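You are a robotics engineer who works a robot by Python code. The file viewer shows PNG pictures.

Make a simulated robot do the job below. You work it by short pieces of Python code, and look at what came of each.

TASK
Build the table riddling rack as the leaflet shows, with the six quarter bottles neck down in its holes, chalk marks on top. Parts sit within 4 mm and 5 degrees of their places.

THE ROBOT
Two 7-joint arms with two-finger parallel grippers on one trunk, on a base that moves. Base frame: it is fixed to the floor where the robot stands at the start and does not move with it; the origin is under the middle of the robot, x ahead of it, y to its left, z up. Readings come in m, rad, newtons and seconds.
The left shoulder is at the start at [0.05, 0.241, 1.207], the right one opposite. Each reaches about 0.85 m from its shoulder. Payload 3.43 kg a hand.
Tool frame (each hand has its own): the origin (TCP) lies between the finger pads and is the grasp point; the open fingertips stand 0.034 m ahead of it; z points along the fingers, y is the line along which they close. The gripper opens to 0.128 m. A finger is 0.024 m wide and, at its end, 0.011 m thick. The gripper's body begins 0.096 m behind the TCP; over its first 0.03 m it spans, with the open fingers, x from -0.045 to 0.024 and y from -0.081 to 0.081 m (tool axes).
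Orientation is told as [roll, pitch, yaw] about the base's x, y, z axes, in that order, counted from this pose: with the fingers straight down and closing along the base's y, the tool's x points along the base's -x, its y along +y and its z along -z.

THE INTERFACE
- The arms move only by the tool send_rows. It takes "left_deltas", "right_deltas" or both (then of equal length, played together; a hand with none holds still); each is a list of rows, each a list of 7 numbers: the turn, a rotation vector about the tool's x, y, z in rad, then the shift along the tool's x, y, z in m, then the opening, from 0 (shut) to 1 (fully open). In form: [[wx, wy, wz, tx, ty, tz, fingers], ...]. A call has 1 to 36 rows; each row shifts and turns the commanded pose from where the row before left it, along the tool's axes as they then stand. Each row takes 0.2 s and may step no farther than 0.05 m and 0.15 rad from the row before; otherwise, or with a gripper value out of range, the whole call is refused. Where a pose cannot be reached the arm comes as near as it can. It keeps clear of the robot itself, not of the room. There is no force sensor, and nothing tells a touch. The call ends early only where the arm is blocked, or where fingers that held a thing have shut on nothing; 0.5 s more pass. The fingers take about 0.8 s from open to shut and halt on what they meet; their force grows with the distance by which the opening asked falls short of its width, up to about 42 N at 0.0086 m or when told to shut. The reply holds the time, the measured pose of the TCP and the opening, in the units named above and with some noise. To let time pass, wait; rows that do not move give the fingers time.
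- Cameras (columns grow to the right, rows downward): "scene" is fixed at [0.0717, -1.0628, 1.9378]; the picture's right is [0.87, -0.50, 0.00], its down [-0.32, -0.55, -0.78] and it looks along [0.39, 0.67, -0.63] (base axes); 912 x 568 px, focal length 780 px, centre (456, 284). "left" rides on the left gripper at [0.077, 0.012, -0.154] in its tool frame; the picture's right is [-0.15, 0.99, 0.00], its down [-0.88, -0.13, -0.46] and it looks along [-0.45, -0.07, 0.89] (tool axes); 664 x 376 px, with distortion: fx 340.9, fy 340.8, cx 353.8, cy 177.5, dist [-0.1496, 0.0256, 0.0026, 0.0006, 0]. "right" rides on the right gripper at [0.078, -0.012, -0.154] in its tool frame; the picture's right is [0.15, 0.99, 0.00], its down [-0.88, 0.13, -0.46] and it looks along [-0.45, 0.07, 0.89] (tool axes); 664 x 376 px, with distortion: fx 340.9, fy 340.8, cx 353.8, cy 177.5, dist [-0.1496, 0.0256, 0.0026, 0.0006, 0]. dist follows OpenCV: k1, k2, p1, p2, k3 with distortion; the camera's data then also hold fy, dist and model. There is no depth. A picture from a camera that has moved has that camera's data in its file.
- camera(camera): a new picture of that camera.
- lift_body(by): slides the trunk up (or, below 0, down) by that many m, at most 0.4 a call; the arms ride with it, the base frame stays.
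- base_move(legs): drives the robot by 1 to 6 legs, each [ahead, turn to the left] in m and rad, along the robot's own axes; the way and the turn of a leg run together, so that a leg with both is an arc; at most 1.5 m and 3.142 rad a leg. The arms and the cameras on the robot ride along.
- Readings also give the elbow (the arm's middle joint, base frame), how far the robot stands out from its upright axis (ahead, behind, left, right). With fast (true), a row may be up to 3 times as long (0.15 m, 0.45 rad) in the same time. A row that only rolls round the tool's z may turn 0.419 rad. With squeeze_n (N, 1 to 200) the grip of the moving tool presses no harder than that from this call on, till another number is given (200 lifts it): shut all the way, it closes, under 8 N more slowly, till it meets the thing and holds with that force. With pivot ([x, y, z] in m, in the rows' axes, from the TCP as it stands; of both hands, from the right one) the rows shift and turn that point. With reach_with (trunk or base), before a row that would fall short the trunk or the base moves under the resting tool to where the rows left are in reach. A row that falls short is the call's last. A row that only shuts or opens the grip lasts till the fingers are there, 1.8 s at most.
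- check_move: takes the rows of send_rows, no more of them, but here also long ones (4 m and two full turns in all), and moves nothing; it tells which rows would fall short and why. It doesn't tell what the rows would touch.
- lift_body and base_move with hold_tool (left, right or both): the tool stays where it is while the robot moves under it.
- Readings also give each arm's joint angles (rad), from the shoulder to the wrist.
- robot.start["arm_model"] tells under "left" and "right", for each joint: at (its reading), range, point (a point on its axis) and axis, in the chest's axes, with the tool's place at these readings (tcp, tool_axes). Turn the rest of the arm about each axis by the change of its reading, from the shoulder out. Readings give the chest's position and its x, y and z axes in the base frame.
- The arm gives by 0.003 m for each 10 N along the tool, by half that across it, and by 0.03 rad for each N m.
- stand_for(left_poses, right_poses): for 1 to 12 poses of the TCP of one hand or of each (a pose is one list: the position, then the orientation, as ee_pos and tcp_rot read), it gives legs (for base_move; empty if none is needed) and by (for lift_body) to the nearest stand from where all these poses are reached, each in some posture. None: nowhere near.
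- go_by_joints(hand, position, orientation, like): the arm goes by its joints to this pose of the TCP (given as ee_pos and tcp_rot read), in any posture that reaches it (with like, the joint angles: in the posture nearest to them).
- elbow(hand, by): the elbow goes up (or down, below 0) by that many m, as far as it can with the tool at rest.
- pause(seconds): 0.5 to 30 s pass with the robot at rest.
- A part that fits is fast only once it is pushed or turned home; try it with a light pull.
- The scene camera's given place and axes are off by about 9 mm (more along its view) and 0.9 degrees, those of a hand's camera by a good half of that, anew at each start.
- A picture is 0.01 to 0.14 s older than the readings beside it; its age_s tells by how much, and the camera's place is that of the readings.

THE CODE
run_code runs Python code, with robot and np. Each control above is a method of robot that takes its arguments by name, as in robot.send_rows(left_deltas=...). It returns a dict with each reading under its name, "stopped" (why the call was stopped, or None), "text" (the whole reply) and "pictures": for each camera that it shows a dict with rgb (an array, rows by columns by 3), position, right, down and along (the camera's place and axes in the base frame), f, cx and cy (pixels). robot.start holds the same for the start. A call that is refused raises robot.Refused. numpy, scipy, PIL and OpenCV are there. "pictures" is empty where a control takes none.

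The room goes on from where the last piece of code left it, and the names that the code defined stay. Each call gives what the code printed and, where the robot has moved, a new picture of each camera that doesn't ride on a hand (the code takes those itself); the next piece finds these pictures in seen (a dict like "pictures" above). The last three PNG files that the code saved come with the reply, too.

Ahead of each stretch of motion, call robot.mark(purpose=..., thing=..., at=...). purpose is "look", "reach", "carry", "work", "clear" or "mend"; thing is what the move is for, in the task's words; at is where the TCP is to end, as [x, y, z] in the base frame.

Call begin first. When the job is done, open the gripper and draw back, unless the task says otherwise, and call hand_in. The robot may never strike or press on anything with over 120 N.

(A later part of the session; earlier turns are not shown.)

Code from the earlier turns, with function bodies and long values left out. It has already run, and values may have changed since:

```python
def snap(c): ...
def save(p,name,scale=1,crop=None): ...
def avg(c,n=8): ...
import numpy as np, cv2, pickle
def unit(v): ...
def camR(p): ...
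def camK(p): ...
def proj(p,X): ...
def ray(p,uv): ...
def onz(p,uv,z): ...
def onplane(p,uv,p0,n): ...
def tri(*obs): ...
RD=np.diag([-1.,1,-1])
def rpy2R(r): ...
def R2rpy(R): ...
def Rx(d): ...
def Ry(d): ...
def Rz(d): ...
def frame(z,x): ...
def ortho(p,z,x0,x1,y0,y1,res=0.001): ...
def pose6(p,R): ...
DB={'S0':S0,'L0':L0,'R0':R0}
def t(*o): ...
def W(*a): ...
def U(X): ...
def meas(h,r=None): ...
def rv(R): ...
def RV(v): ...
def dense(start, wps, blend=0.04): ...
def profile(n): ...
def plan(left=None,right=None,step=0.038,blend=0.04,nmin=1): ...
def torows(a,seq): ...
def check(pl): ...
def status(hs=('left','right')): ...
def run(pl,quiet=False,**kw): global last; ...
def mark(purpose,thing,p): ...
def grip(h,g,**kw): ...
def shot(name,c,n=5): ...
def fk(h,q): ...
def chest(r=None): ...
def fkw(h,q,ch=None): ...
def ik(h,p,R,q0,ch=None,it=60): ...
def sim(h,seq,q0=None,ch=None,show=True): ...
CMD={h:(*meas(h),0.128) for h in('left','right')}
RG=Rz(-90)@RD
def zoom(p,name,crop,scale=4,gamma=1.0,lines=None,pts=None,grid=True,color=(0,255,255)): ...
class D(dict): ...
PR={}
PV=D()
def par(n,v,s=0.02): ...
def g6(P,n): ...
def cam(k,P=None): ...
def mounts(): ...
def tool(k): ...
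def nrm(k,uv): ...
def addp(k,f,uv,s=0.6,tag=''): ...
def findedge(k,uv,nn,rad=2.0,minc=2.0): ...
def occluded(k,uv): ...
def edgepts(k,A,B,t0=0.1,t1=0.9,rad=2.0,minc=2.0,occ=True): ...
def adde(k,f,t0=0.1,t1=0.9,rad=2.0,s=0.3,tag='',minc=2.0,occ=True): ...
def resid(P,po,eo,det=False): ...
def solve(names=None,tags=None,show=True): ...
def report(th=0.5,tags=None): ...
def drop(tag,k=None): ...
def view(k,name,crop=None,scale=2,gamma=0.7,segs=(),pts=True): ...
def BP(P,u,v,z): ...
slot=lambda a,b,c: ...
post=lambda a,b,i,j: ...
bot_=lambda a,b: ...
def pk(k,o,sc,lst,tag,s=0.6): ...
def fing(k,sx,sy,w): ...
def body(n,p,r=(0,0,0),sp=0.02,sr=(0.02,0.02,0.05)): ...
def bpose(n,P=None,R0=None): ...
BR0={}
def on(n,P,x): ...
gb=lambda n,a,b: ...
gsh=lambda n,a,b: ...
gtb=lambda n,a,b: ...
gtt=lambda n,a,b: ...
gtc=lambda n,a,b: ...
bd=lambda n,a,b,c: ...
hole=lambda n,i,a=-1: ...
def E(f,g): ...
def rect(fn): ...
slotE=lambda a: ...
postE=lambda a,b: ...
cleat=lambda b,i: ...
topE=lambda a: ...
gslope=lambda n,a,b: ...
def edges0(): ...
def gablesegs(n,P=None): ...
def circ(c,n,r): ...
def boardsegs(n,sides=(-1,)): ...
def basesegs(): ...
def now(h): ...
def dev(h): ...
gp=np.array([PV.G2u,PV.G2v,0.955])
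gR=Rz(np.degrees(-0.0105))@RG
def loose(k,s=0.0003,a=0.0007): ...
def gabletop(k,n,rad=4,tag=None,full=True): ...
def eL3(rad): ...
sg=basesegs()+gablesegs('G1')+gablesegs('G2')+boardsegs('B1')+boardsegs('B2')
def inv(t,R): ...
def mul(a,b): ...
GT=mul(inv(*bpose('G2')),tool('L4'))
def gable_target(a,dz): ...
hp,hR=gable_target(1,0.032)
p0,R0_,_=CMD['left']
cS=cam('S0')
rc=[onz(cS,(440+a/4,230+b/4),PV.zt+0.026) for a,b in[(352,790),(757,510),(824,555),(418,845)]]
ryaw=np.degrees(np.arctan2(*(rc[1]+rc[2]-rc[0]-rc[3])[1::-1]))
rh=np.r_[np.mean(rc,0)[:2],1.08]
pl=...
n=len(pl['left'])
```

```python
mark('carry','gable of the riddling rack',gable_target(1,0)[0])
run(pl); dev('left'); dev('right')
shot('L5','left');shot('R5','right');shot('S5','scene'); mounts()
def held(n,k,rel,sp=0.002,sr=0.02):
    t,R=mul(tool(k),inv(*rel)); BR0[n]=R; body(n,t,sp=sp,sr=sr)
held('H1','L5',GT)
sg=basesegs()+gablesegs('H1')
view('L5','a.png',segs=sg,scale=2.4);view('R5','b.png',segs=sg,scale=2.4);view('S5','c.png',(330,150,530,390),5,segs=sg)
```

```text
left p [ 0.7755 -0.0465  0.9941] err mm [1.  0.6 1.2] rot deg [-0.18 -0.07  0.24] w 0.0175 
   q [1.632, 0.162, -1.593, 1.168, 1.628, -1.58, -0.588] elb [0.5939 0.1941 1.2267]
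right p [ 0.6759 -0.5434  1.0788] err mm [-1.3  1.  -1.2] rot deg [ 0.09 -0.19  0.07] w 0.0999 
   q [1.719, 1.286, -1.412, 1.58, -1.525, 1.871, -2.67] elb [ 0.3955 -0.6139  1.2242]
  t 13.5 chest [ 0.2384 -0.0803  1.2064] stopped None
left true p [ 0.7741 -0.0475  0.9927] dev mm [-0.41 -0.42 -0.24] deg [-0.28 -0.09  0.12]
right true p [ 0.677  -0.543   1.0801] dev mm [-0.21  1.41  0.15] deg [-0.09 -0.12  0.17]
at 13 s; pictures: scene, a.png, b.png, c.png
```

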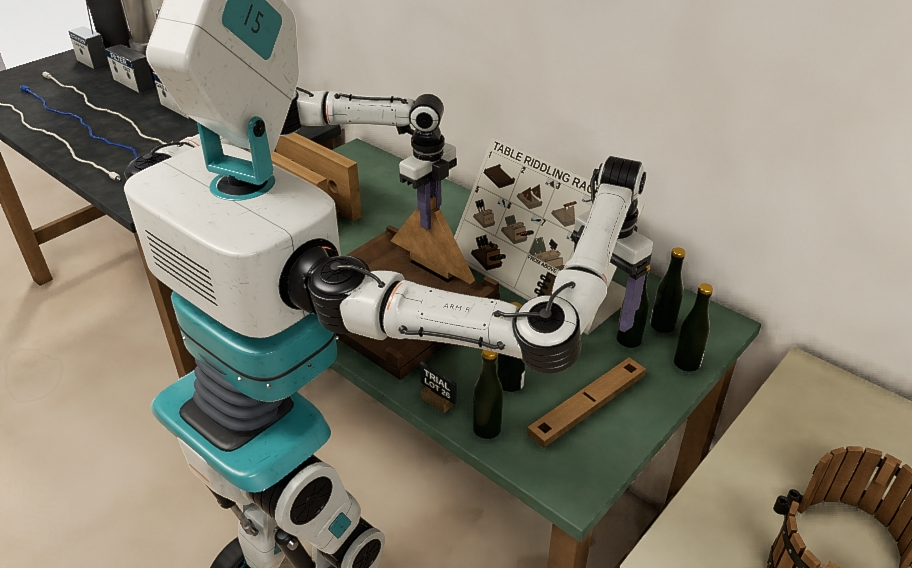

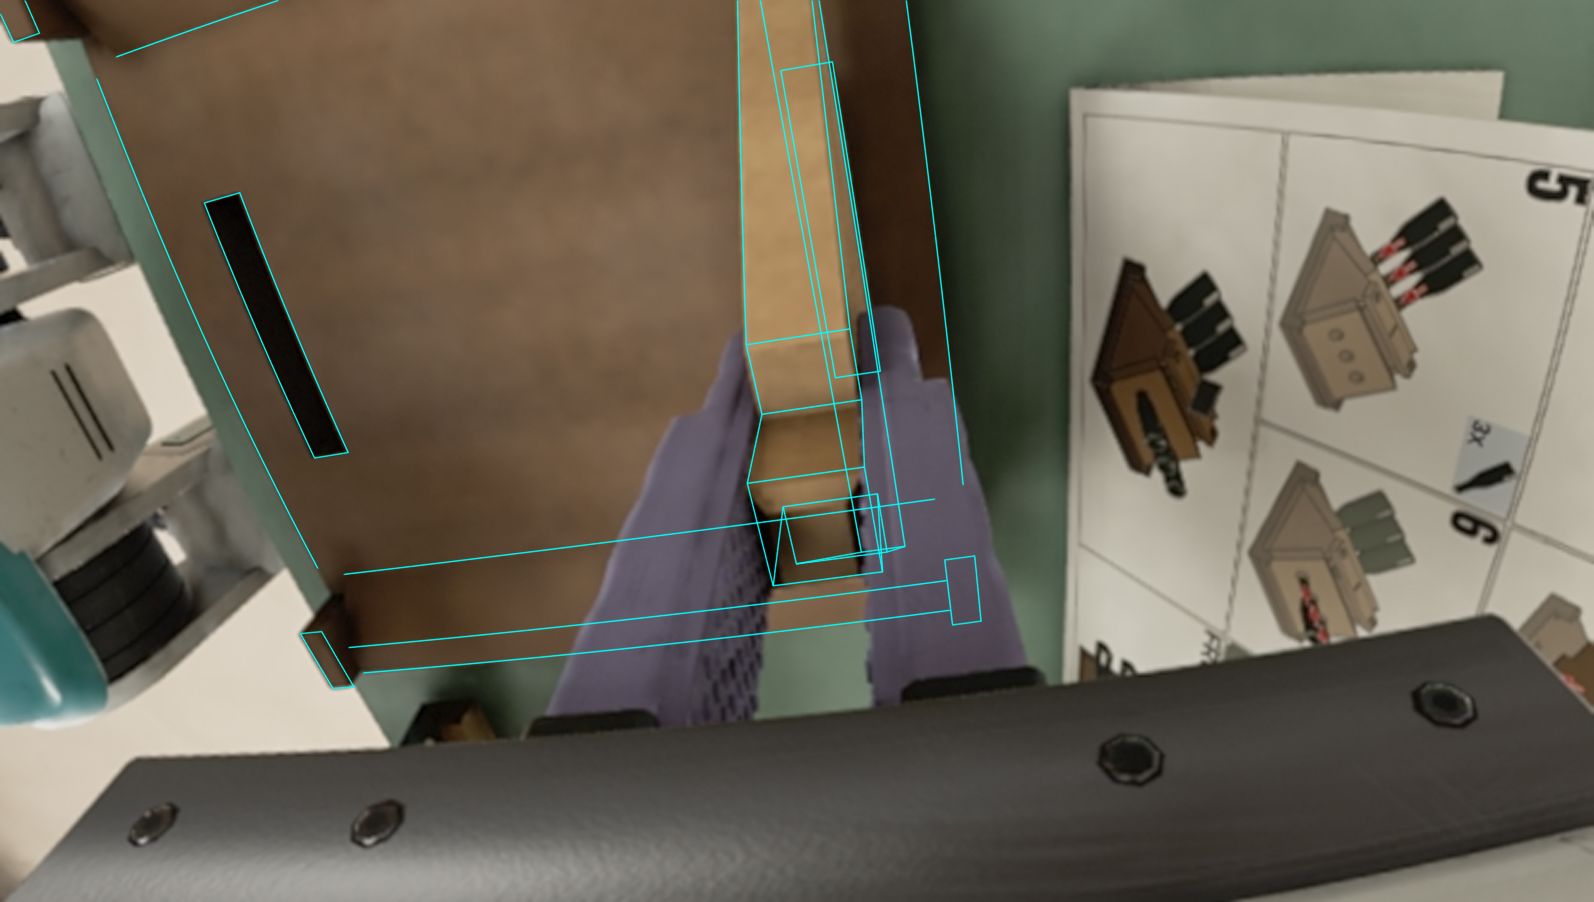

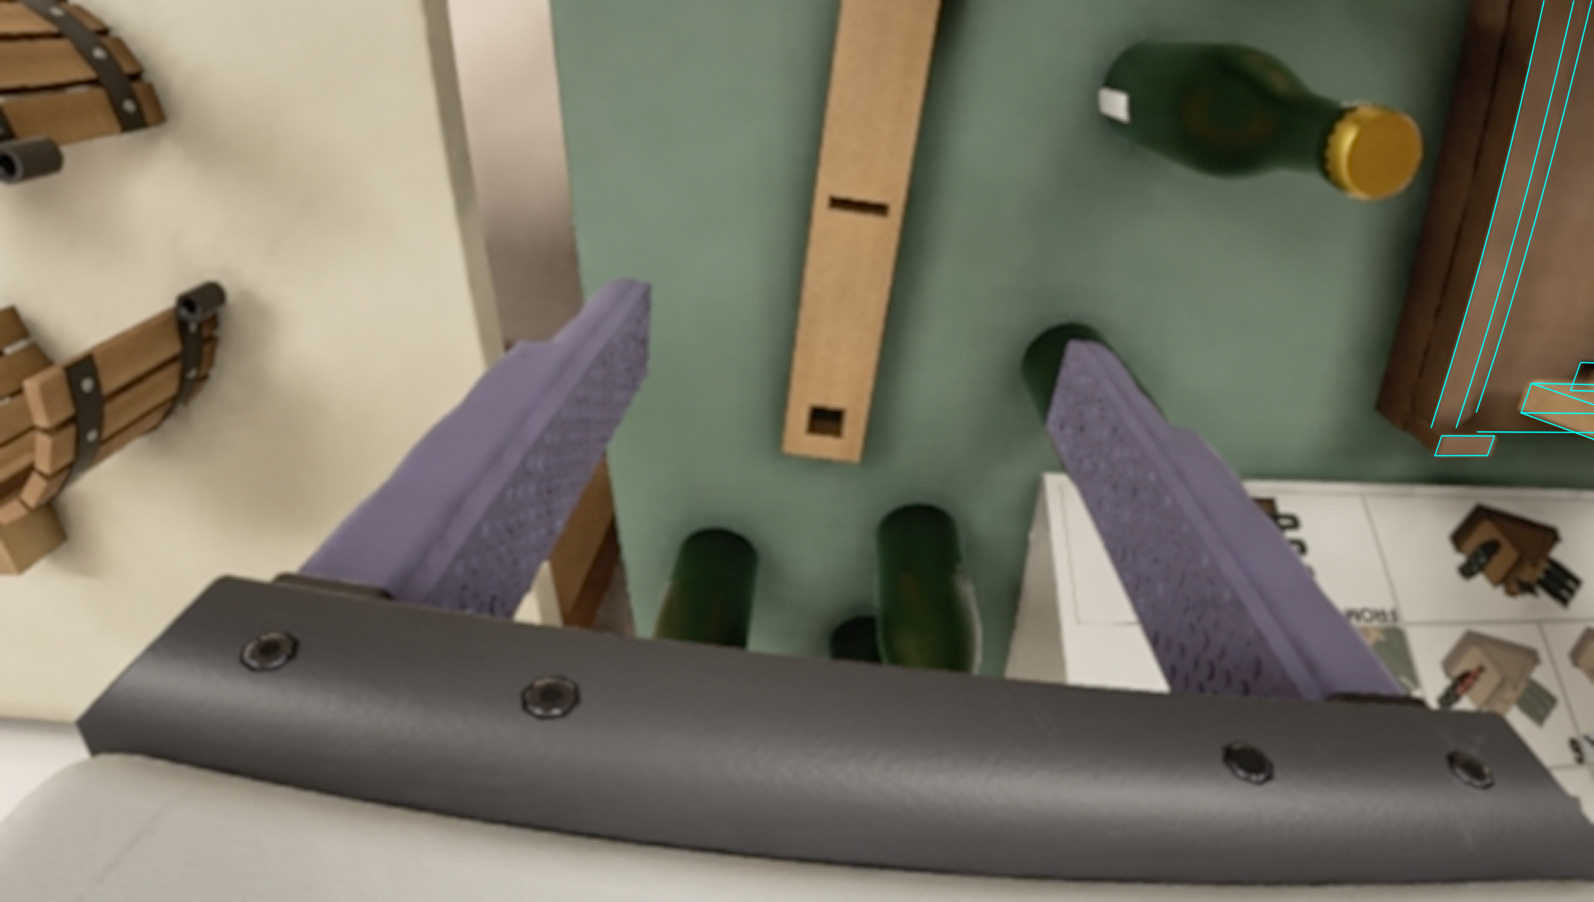

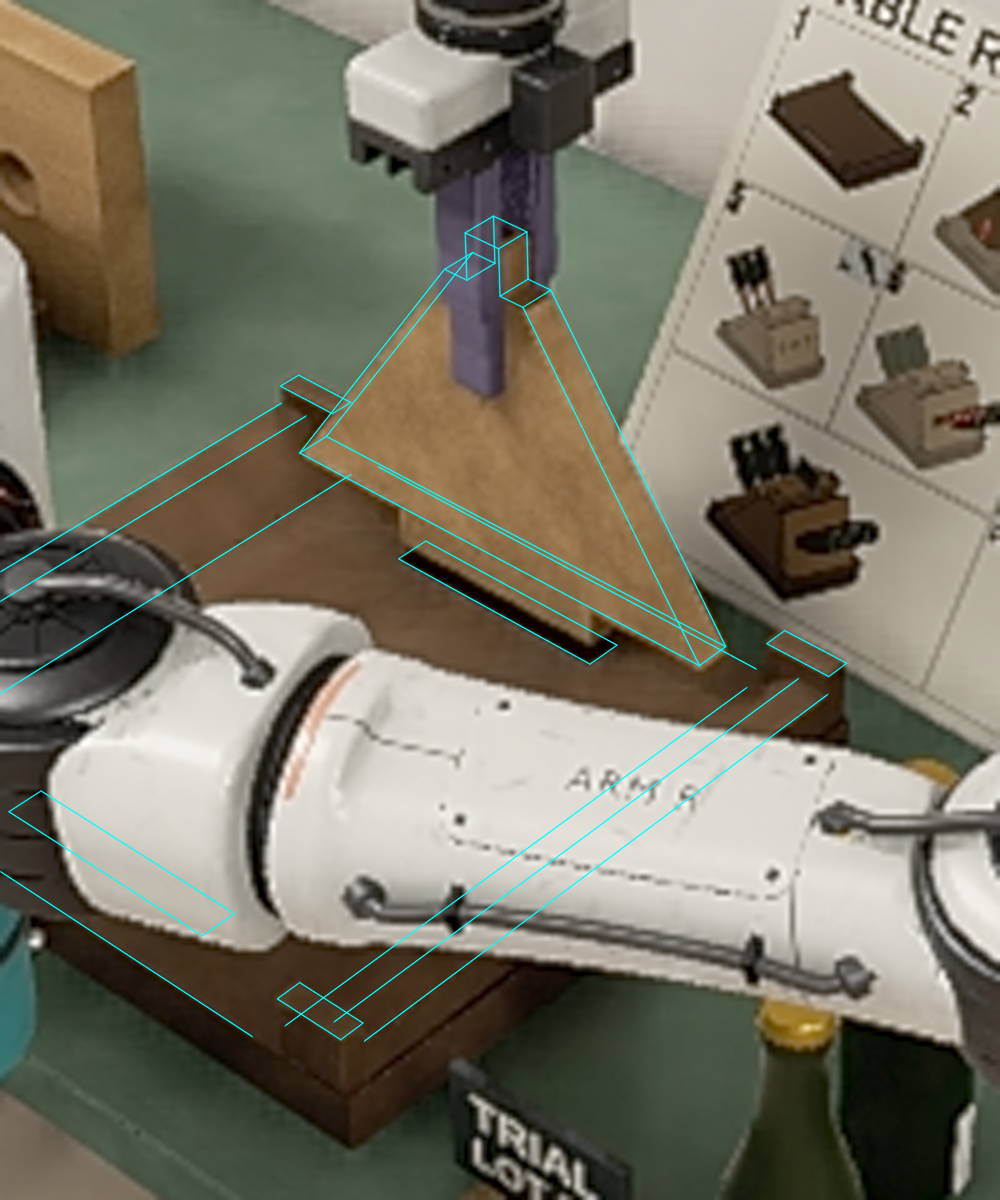

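```python
loose('L5');loose('R5')
def e5():
    for k in('L5','R5','S5'): drop('e.',k)
    for i,e in enumerate(slotE(-1)): adde('L5',e,*((.08,.92) if i%2==0 else (.3,.7)),tag='e.slot%d'%i)
    for a in(-1,1): adde('L5',topE(a),tag='e.top%d'%a)
    adde('L5',cleat(-1,2),.03,.3,tag='e.cl2')
    n='H1'
    for a in(-1,1):
        adde('L5',gslope(n,a,1),.1,.9,2,tag='e.H1s%d'%a)
    for f,nm in((gsh,'x1'),(gtb,'x2'),(gtt,'x3')): adde('L5',E(f(n,-1,1),f(n,1,1)),.2,.8,2,tag='e.H1'+nm,minc=1.5)
    adde('S5',gslope(n,-1,1),tag='e.H1a');adde('S5',gslope(n,1,-1),tag='e.H1b');adde('S5',E(gb(n,-1,1),gb(n,-1,-1)),.03,.23,tag='e.H1c');adde('S5',E(gb(n,-1,1),gb(n,-1,-1)),.8,.97,tag='e.H1d')
    adde('R5',E(gb(n,-1,-1),gb(n,1,-1)),.3,.7,tag='e.H1a');adde('R5',gslope(n,1,-1),.03,.2,tag='e.H1b');adde('R5',E(gb(n,-1,-1),gb(n,-1,1)),.03,.2,tag='e.H1c')
    adde('R5',E(bot_(-1,-1),bot_(1,-1)),tag='e.bot');adde('S0',E(bot_(-1,-1),bot_(1,-1)),.35,.95,tag='e.bot')
e5();solve(show=False);e5();solve();report(0.6)
def off(n,tgt):
    t,R=bpose(n); print('offset mm',((t-tgt[0])*1e3).round(2),'deg',np.degrees(rv(R@tgt[1].T)).round(2))
tg=(BP(PV,PV.su,0,PV.zb),RV([0,0,PV.byaw])); off('H1',tg)
for k in DB:
    if k+'_0' in PV: print(k,(g6(PV,k+'_')*1e3).round(2))
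```

```text
cost 146.3 n 2164
left0 0.0063(0.3); left1 -0.0001(0.6); left2 0.0105(1.2); left3 0.0067(1.0); left4 -0.0017(0.8); left5 0.0069(0.9); right0 -0.0015(0.7); right1 0.0033(0.8); right2 0.0030(1.3); right3 0.0105(1.6); right4 -0.0024(1.7); right5 0.0013(1.0); scene0 -0.0066(3.6); scene1 0.0038(4.4); scene2 -0.0017(2.7); scene3 0.0093(2.4); scene4 0.0083(2.0); scene5 0.0075(1.1); bu 0.6535(0.3); bv -0.0442(0.3); byaw -0.0127(1.0); zt 0.8003(1.3); zb 0.8297(1.2); bl 0.1600(0.2); bw 0.1752(0.4); su 0.1221(0.1); sw 0.0094(0.1); sl 0.0606(0.1); zp 0.8605(1.2); pv0 0.1362(0.3); pv1 0.1718(0.2); pu0 0.1469(0.3); pu1 0.1595(0.3); fx 0.0117(0.2); fz 0.0331(1.1); fy 0.0006(0.3); G1u 0.5488(0.4); G1a -0.0014(1.5); G1v 0.4171(0.4); G1b 0.0006(2.0); G1z 0.8242(1.2); G1c -0.0092(1.9); G2u 0.6287(0.3); G2a -0.0014(1.6); G2v 0.4162(0.5); G2b 0.0007(1.3); G2z 0.8243(1.3); G2c -0.0113(1.3); B1u 0.7397(0.5); B1a 0.0010(1.9); B1v 0.4152(0.9); B1b -0.0020(2.8); B1z 0.8040(1.5); B1c -0.0110(1.8); B2u 0.8395(0.6); B2a 0.0009(1.8); B2v 0.4140(0.8); B2b -0.0012(2.9); B2z 0.8044(1.5); B2c -0.0105(2.1); gt 0.0090(0.0); gw 0.1246(0.3); gh 0.1449(0.5); gs 0.0232(0.2); tv 0.0098(0.2); th 0.0267(0.3); tc 0.0025(0.3); dt 0.0162(0.1); dl 0.1448(0.8); dh 0.1596(0.9); hz 0.0803(1.2); hp 0.0788(1.0); hr 0.0180(20.0); cv0 0.1254(0.2); cv1 0.1549(0.2); cz 0.8505(1.2); H1u 0.7747(0.5); H1a 0.0023(3.8); H1v -0.0476(0.6); H1b -0.0007(3.3); H1z 0.8607(1.2); H1c -0.0038(3.2)
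R1 brd0 pt [-1.42  0.26]
R1 brd1 pt [-0.43  2.13]
L0 e.cl1-1 edge n 8 mean -0.35 sd 1.16
L1 e.cl1-1 edge n 20 mean 0.06 sd 1.13
L3 e.G1s-1 edge n 25 mean -0.28 sd 0.75
L3 e.G2x1 edge n 8 mean 0.22 sd 0.61
offset mm [-0.9  -1.85 31.05] deg [-0.14 -0.11 -0.05]
L0 [-0.07 -0.27 -0.25  0.32 -0.59  0.2 ]
R0 [ 0.01 -0.42 -0.16  0.09 -0.93 -0.04]
L1 [ 0.06  0.3   0.27 -0.61 -0.06 -0.35]
R1 [-0.09  0.33  0.15 -0.08  0.86 -0.03]
L2 [ 0.09 -0.16 -0.41 -0.25  0.36  0.84]
L3 [-0.05  0.25  1.17  0.37 -0.28 -0.4 ]
L5 [-0.01 -0.02 -0.17  0.17  0.55 -0.1 ]
R5 [-0.    0.02  0.    0.06  0.01  0.08]
at 13 s; pictures: none, as the robot has not moved
```

```python
p,R,_=CMD['left']; p=p+[0.0009,0.0017,0]
mark('carry','gable of the riddling rack',p-[0,0,0.031])
run({'left':[(p-[0,0,d],R,0) for d in(0.003,0.007,0.012,0.018)]}); dev('left')
shot('S6','scene');view('S6','c.png',(370,180,510,300),7,segs=[])
```

```text
left p [ 0.7757 -0.0473  0.976 ] err mm [ 0.2 -1.9  1.1] rot deg [-0.07 -0.08  0.13] w 0.0175 
   q [1.602, 0.164, -1.604, 1.169, 1.606, -1.555, -0.59] elb [0.5938 0.1962 1.216 ]
  t 14.7 chest [ 0.2385 -0.0803  1.2064] stopped None
left true p [ 0.7752 -0.0463  0.976 ] dev mm [-0.21 -0.93  1.02] deg [-0.06 -0.07  0.15]
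at 15 s; pictures: scene, c.png
```

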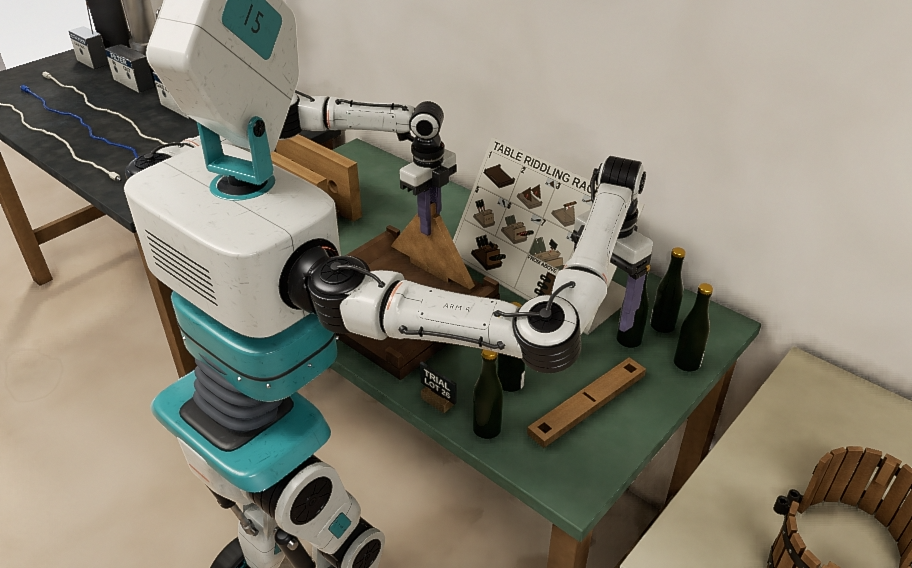

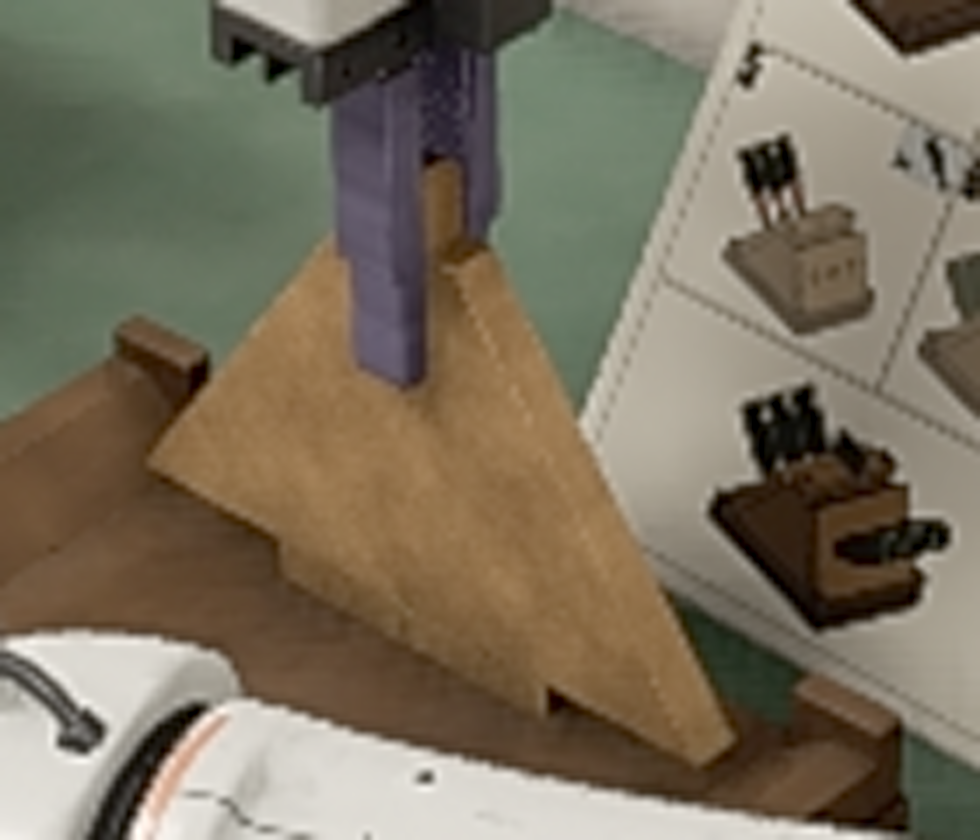

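```python
p,R,_=CMD['left']
mark('work','gable of the riddling rack',[p[0],p[1],0.9617])
run({'left':[(np.r_[p[:2],z],R,0) for z in(0.970,0.964,0.959,0.955,0.9525)]}); dev('left')
shot('S7','scene');shot('L7','left');view('S7','c.png',(370,180,510,300),7,segs=[])
BR0['F1']=RV([0,0,PV.byaw]); body('F1',tg[0],sp=.002,sr=.01)
view('L7','a.png',segs=basesegs()+gablesegs('F1'),scale=2.4)
```

```text
left p [ 0.775  -0.0457  0.9619] err mm [-0.5 -0.3  9.4] rot deg [-0.18 -0.07  0.13] w 0.0175 
   q [1.59, 0.162, -1.634, 1.164, 1.609, -1.522, -0.593] elb [0.5943 0.1971 1.211 ]
  t 15.9 chest [ 0.236  -0.08    1.2069] stopped None
left true p [ 0.7748 -0.0455  0.9628] dev mm [-0.62 -0.08 10.32] deg [-0.18 -0.06  0.13]
at 16 s; pictures: scene, c.png, a.png
```

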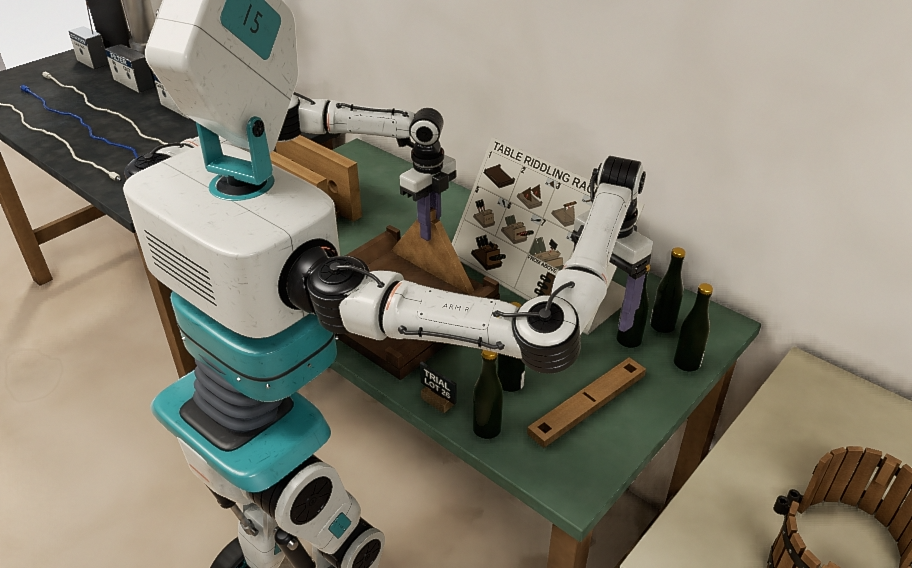

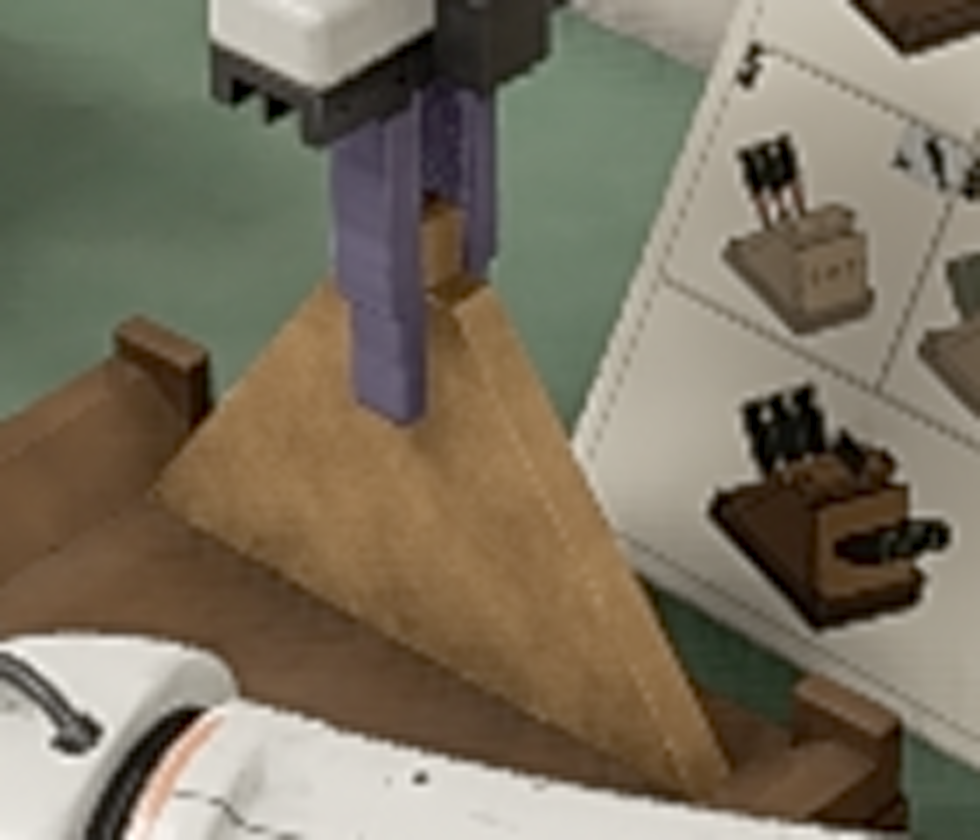

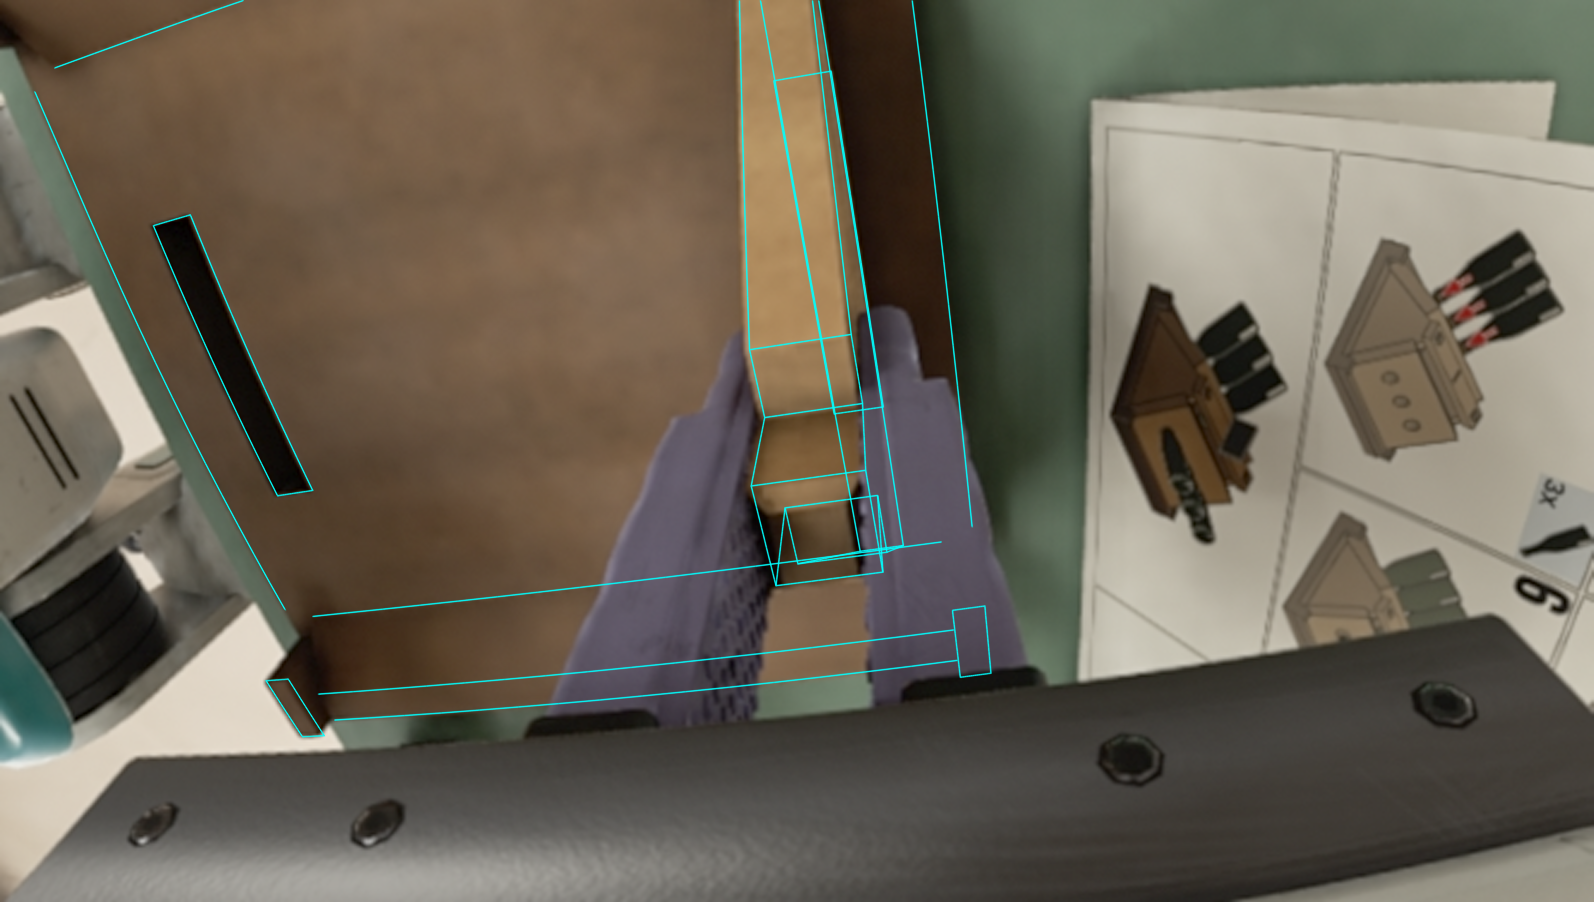

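```python
p,R,_=CMD['left']
mark('work','gable of the riddling rack',[p[0],p[1],0.9655])
run({'left':[(np.r_[p[:2],z],R,0) for z in(0.958,0.963,0.9655)]}); dev('left')
shot('L8','left')
def camfit(k,adder,tag='tmp'):
    loose(k,0.003,0.002)
    for r in(4,2):
        drop(tag); adder(k,r,tag); solve([k+'_%d'%i for i in range(6)],[tag],show=False)
    drop(tag); print(k,'cam pos',cam(k)['position'],'corr',(g6(PV,k+'_')*1e3).round(2))
    for i in range(6): PR.pop(k+'_%d'%i)
def nearslot(k,r,tag):
    for i,e in enumerate(slotE(-1)): adde(k,e,*((.08,.92) if i%2==0 else (.3,.7)),rad=r,tag=tag)
    for a in(-1,1): adde(k,topE(a),rad=r,tag=tag)
    adde(k,cleat(-1,2),.03,.3,rad=r,tag=tag)
camfit('L7',nearslot);camfit('L8',nearslot)
def diff(a,b,name,sc=2,crop=None):
    x=DB[a]['rgb'].astype(float);y=DB[b]['rgb'].astype(float); save(np.clip(128+3*(y-x),0,255),name,sc,crop)
diff('L7','L8','d.png')
```

```text
left p [ 0.7764 -0.0456  0.967 ] err mm [ 0.9 -0.2  1.5] rot deg [-0.18 -0.07  0.13] w 0.0175 
   q [1.595, 0.166, -1.627, 1.171, 1.611, -1.531, -0.588] elb [0.5922 0.1959 1.2121]
  t 16.8 chest [ 0.2376 -0.0803  1.2064] stopped None
left true p [ 0.7761 -0.0456  0.9664] dev mm [ 0.61 -0.23  0.94] deg [-0.26 -0.02  0.15]
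L7 cam pos [0.792  0.026  1.1071] corr [-0.09 -0.34 -1.03 -0.42  0.37  0.15]
L8 cam pos [0.7923 0.0264 1.1105] corr [-1.08 -0.06 -1.21  0.32 -0.02  0.13]
at 17 s; pictures: scene, d.png
```

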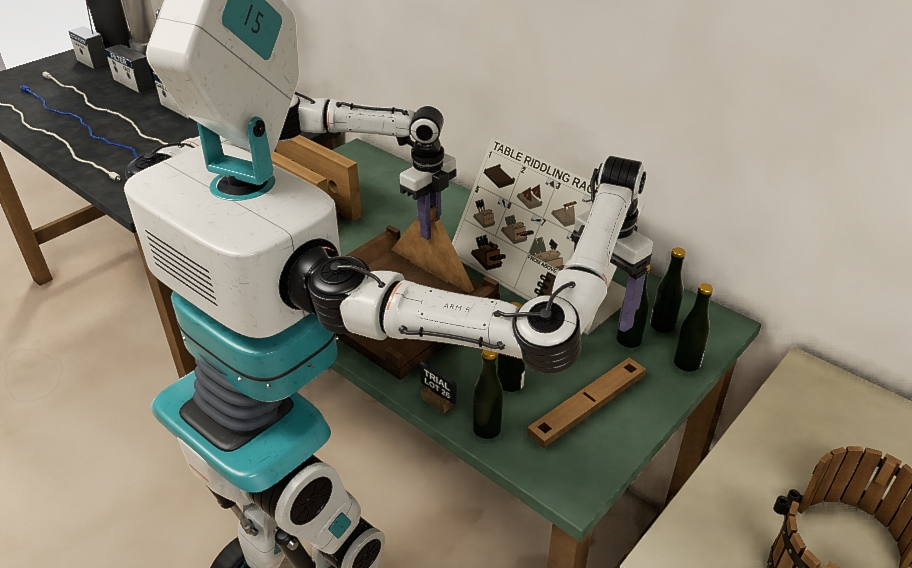

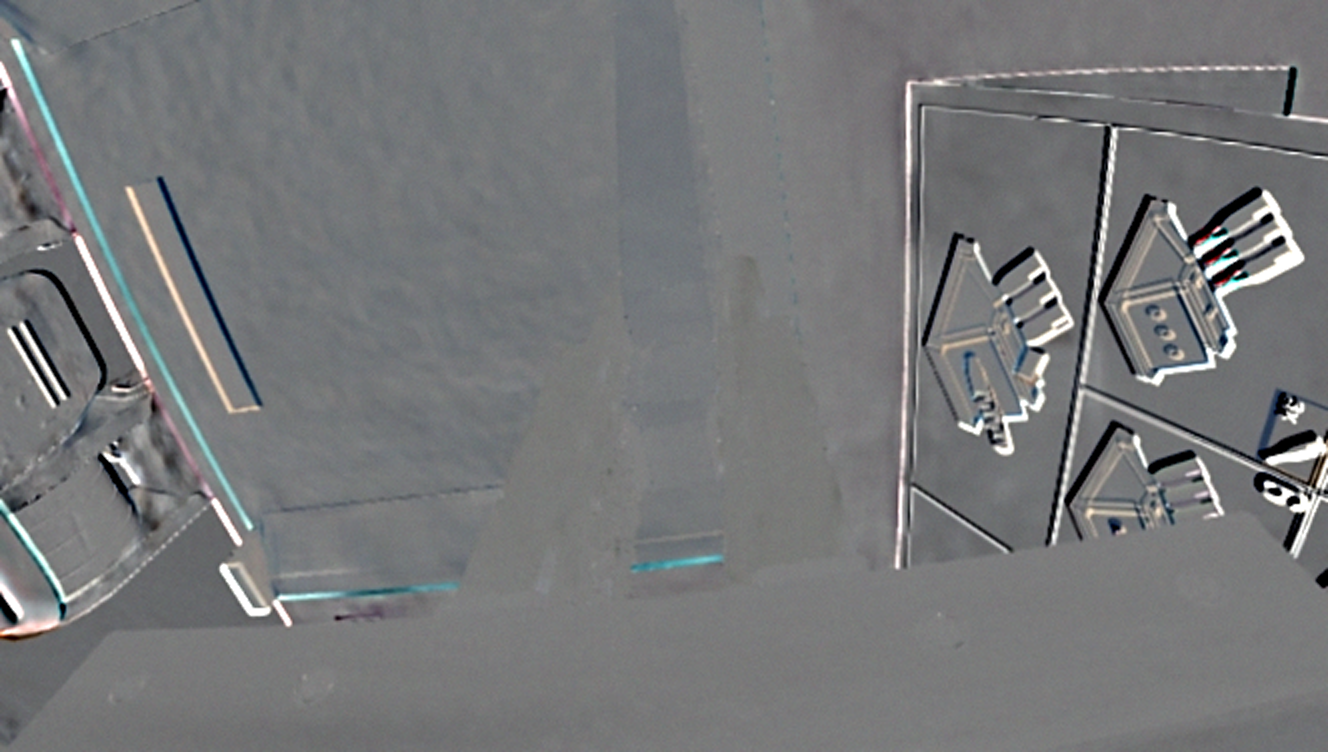

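```python
p,R,_=CMD['left']
mark('work','gable of the riddling rack',[p[0],p[1],0.9617])
run({'left':[(np.r_[p[:2],z],R,0) for z in(0.974,0.985,0.989,0.984,0.975,0.966,0.958,0.952,0.948,0.945)]}); dev('left')
shot('L9','left'); camfit('L9',nearslot); diff('L7','L9','d.png')
```

```text
left p [ 0.7757 -0.0454  0.962 ] err mm [ 0.3 -0.  17. ] rot deg [-0.18 -0.07  0.13] w 0.0175 
   q [1.588, 0.159, -1.635, 1.154, 1.611, -1.52, -0.6] elb [0.5971 0.1938 1.21  ]
  t 18.9 chest [ 0.2355 -0.0794  1.2061] stopped None
left true p [ 0.7753 -0.0453  0.9613] dev mm [-0.14  0.07 16.33] deg [-0.25 -0.02  0.23]
L9 cam pos [0.7927 0.027  1.107 ] corr [ 0.16  0.26  0.44 -0.39 -0.17  0.78]
at 19 s; pictures: scene, d.png
```

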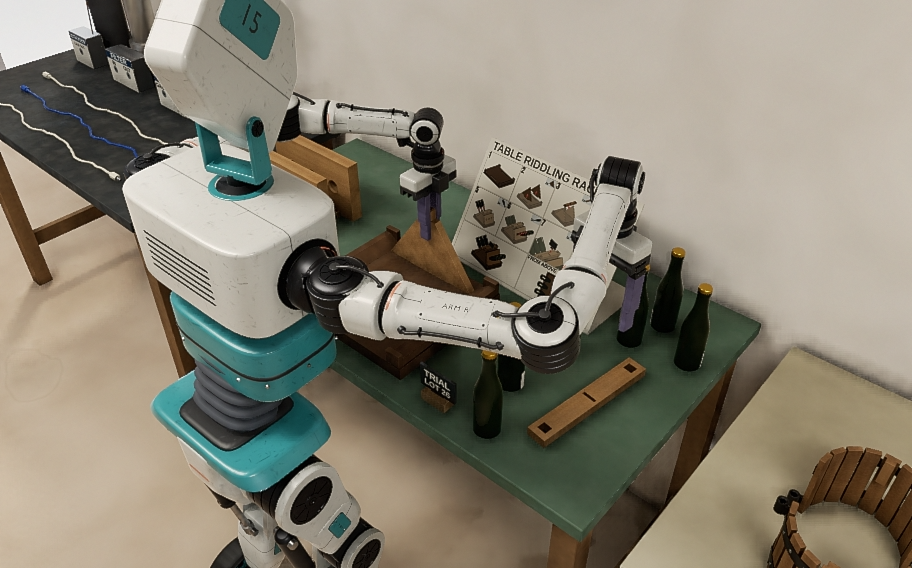

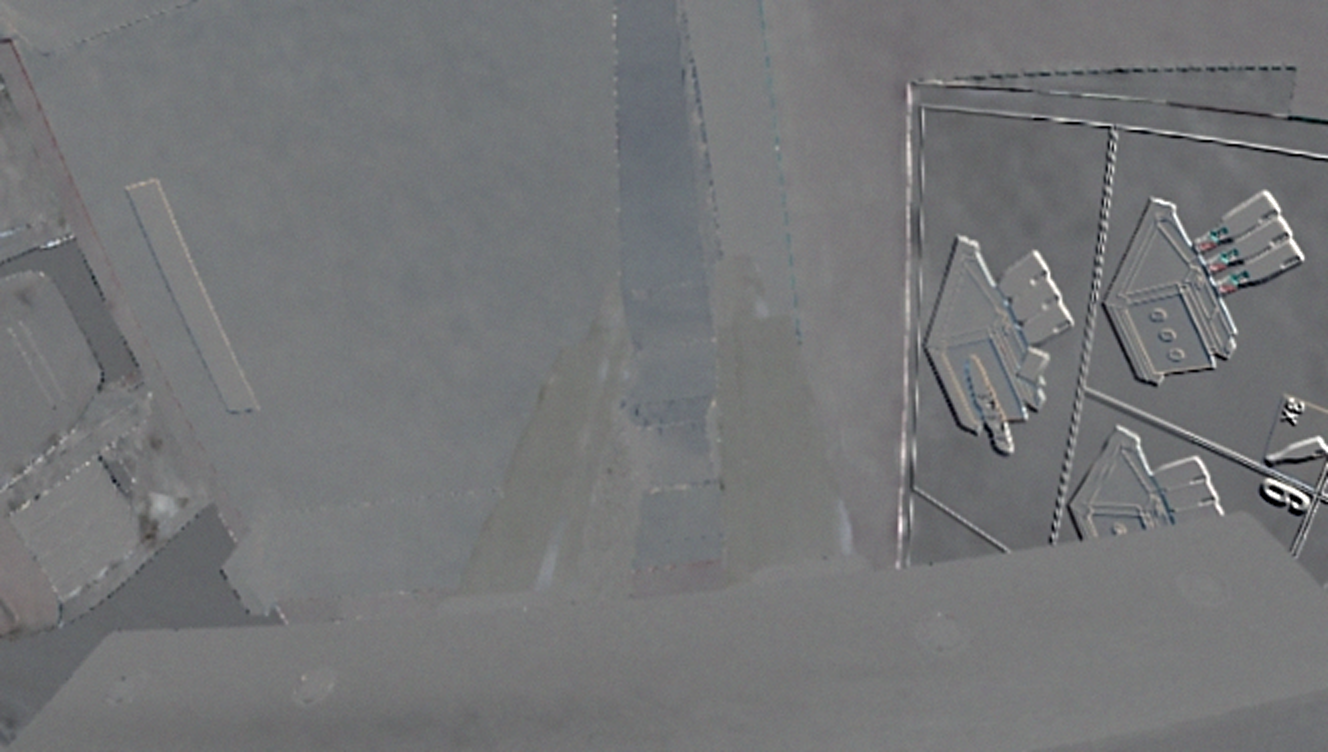

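```python
p,R,_=CMD['left']
mark('work','gable of the riddling rack',[p[0],p[1],0.9645])
run({'left':[(np.r_[p[:2],z],R,0) for z in(0.953,0.961,0.9645)]}); dev('left')
shot('L10','left'); camfit('L10',nearslot)
```

```text
left p [ 0.7742 -0.0447  0.9675] err mm [-1.2  0.7  3. ] rot deg [-0.18 -0.13  0.24] w 0.0175 
   q [1.597, 0.169, -1.627, 1.18, 1.611, -1.529, -0.585] elb [0.5956 0.197  1.2098]
  t 19.9 chest [ 0.2383 -0.0795  1.2074] stopped None
left true p [ 0.7747 -0.0442  0.9658] dev mm [-0.77  1.21  1.28] deg [-0.31 -0.2   0.18]
L10 cam pos [0.7914 0.0272 1.1107] corr [-0.08 -0.84 -0.26  0.95 -0.19 -0.13]
at 20 s; pictures: scene
```

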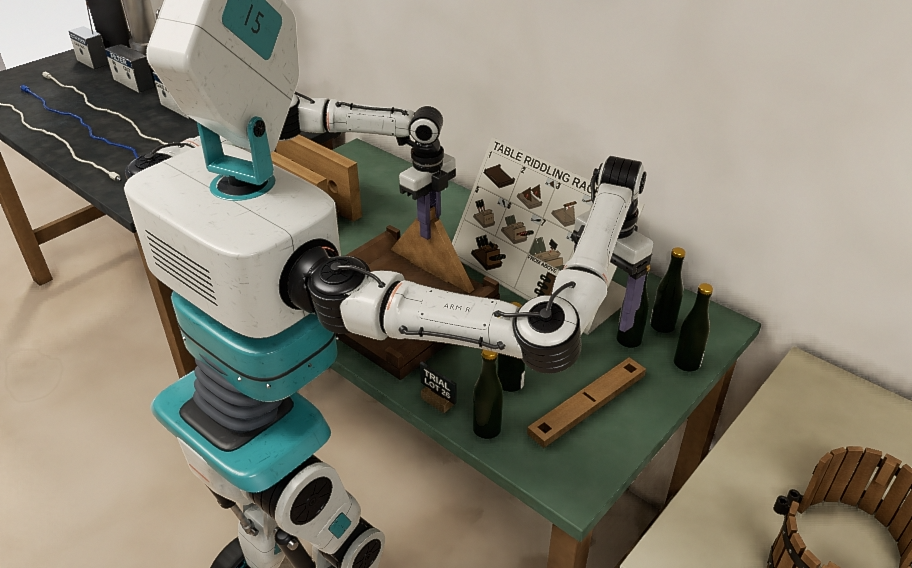

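```python
p,R,_=CMD['left']
mark('work','gable of the riddling rack',[p[0],p[1],0.9617])
run({'left':[(np.r_[p[:2],z],R,0) for z in(0.961,0.958)]})
mark('clear','gable of the riddling rack',[p[0],p[1],1.06])
grip('left',0.05)
gp=np.array([PV.G1u+0.0004,PV.G1v+0.0003,0.955]); gR=Rz(np.degrees(-0.0105)+0.15)@RG
pl=plan(left=[([p[0],p[1]+0.03,1.075],R,0.05),([gp[0],gp[1]-0.04,1.075],gR,0.05),(gp,gR,0.05)],blend=[0.035,0.035],step=0.042)
print(check(pl)); print(np.array([s[0] for s in pl['left']]))
mark('reach','second gable of the riddling rack',gp)
run(pl); dev('left')
shot('L11','left'); shot('S11','scene')
view('L11','a.png',segs=gablesegs('G1')+boardsegs('B1'),scale=2.4);view('S11','c.png',(370,180,510,300),7,segs=gablesegs('F1'))
```

```text
left p [ 0.7751 -0.0441  0.962 ] err mm [-0.4  1.2  4. ] rot deg [-0.18 -0.07  0.13] w 0.0175 
   q [1.587, 0.166, -1.628, 1.169, 1.606, -1.524, -0.59] elb [0.5953 0.1952 1.2104]
  t 21.1 chest [ 0.2378 -0.0795  1.2076] stopped None
left p [ 0.775  -0.0444  0.9606] err mm [-0.5  1.   2.6] rot deg [-0.18 -0.07  0.13] w 0.0498 
   q [1.583, 0.166, -1.628, 1.173, 1.602, -1.52, -0.588] elb [0.5944 0.1964 1.2102]
  t 22.5 chest [ 0.2381 -0.0797  1.2076] stopped None
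every row is in reach
[[ 0.7754 -0.0433  0.966 ]
 [ 0.7754 -0.0372  0.9898]
 [ 0.7754 -0.027   1.0296]
 [ 0.7713 -0.0105  1.0659]
 [ 0.7529  0.0238  1.075 ]
 [ 0.7324  0.0594  1.075 ]
 [ 0.7119  0.0949  1.075 ]
 [ 0.6914  0.1305  1.075 ]
 [ 0.671   0.1661  1.075 ]
 [ 0.6505  0.2016  1.075 ]
 [ 0.63    0.2372  1.075 ]
 [ 0.6095  0.2727  1.075 ]
 [ 0.589   0.3083  1.075 ]
 [ 0.5685  0.3439  1.075 ]
 [ 0.5517  0.3774  1.0621]
 [ 0.5492  0.394   1.0251]
 [ 0.5492  0.407   0.9861]
 [ 0.5492  0.4148  0.9628]
 [ 0.5492  0.4174  0.955 ]]
left p [0.5479 0.4182 0.9544] err mm [-1.3  0.8 -0.6] rot deg [-0.06 -0.23 -0.33] w 0.0498 
   q [1.656, 1.738, -1.696, 1.986, 1.543, -1.536, -1.344] elb [0.2495 0.4698 1.2022]
  t 26.8 chest [ 0.2381 -0.0797  1.2074] stopped None
left true p [0.5469 0.4167 0.955 ] dev mm [-2.33 -0.71 -0.01] deg [-0.18 -0.22 -0.39]
at 27 s; pictures: scene, a.png, c.png
```

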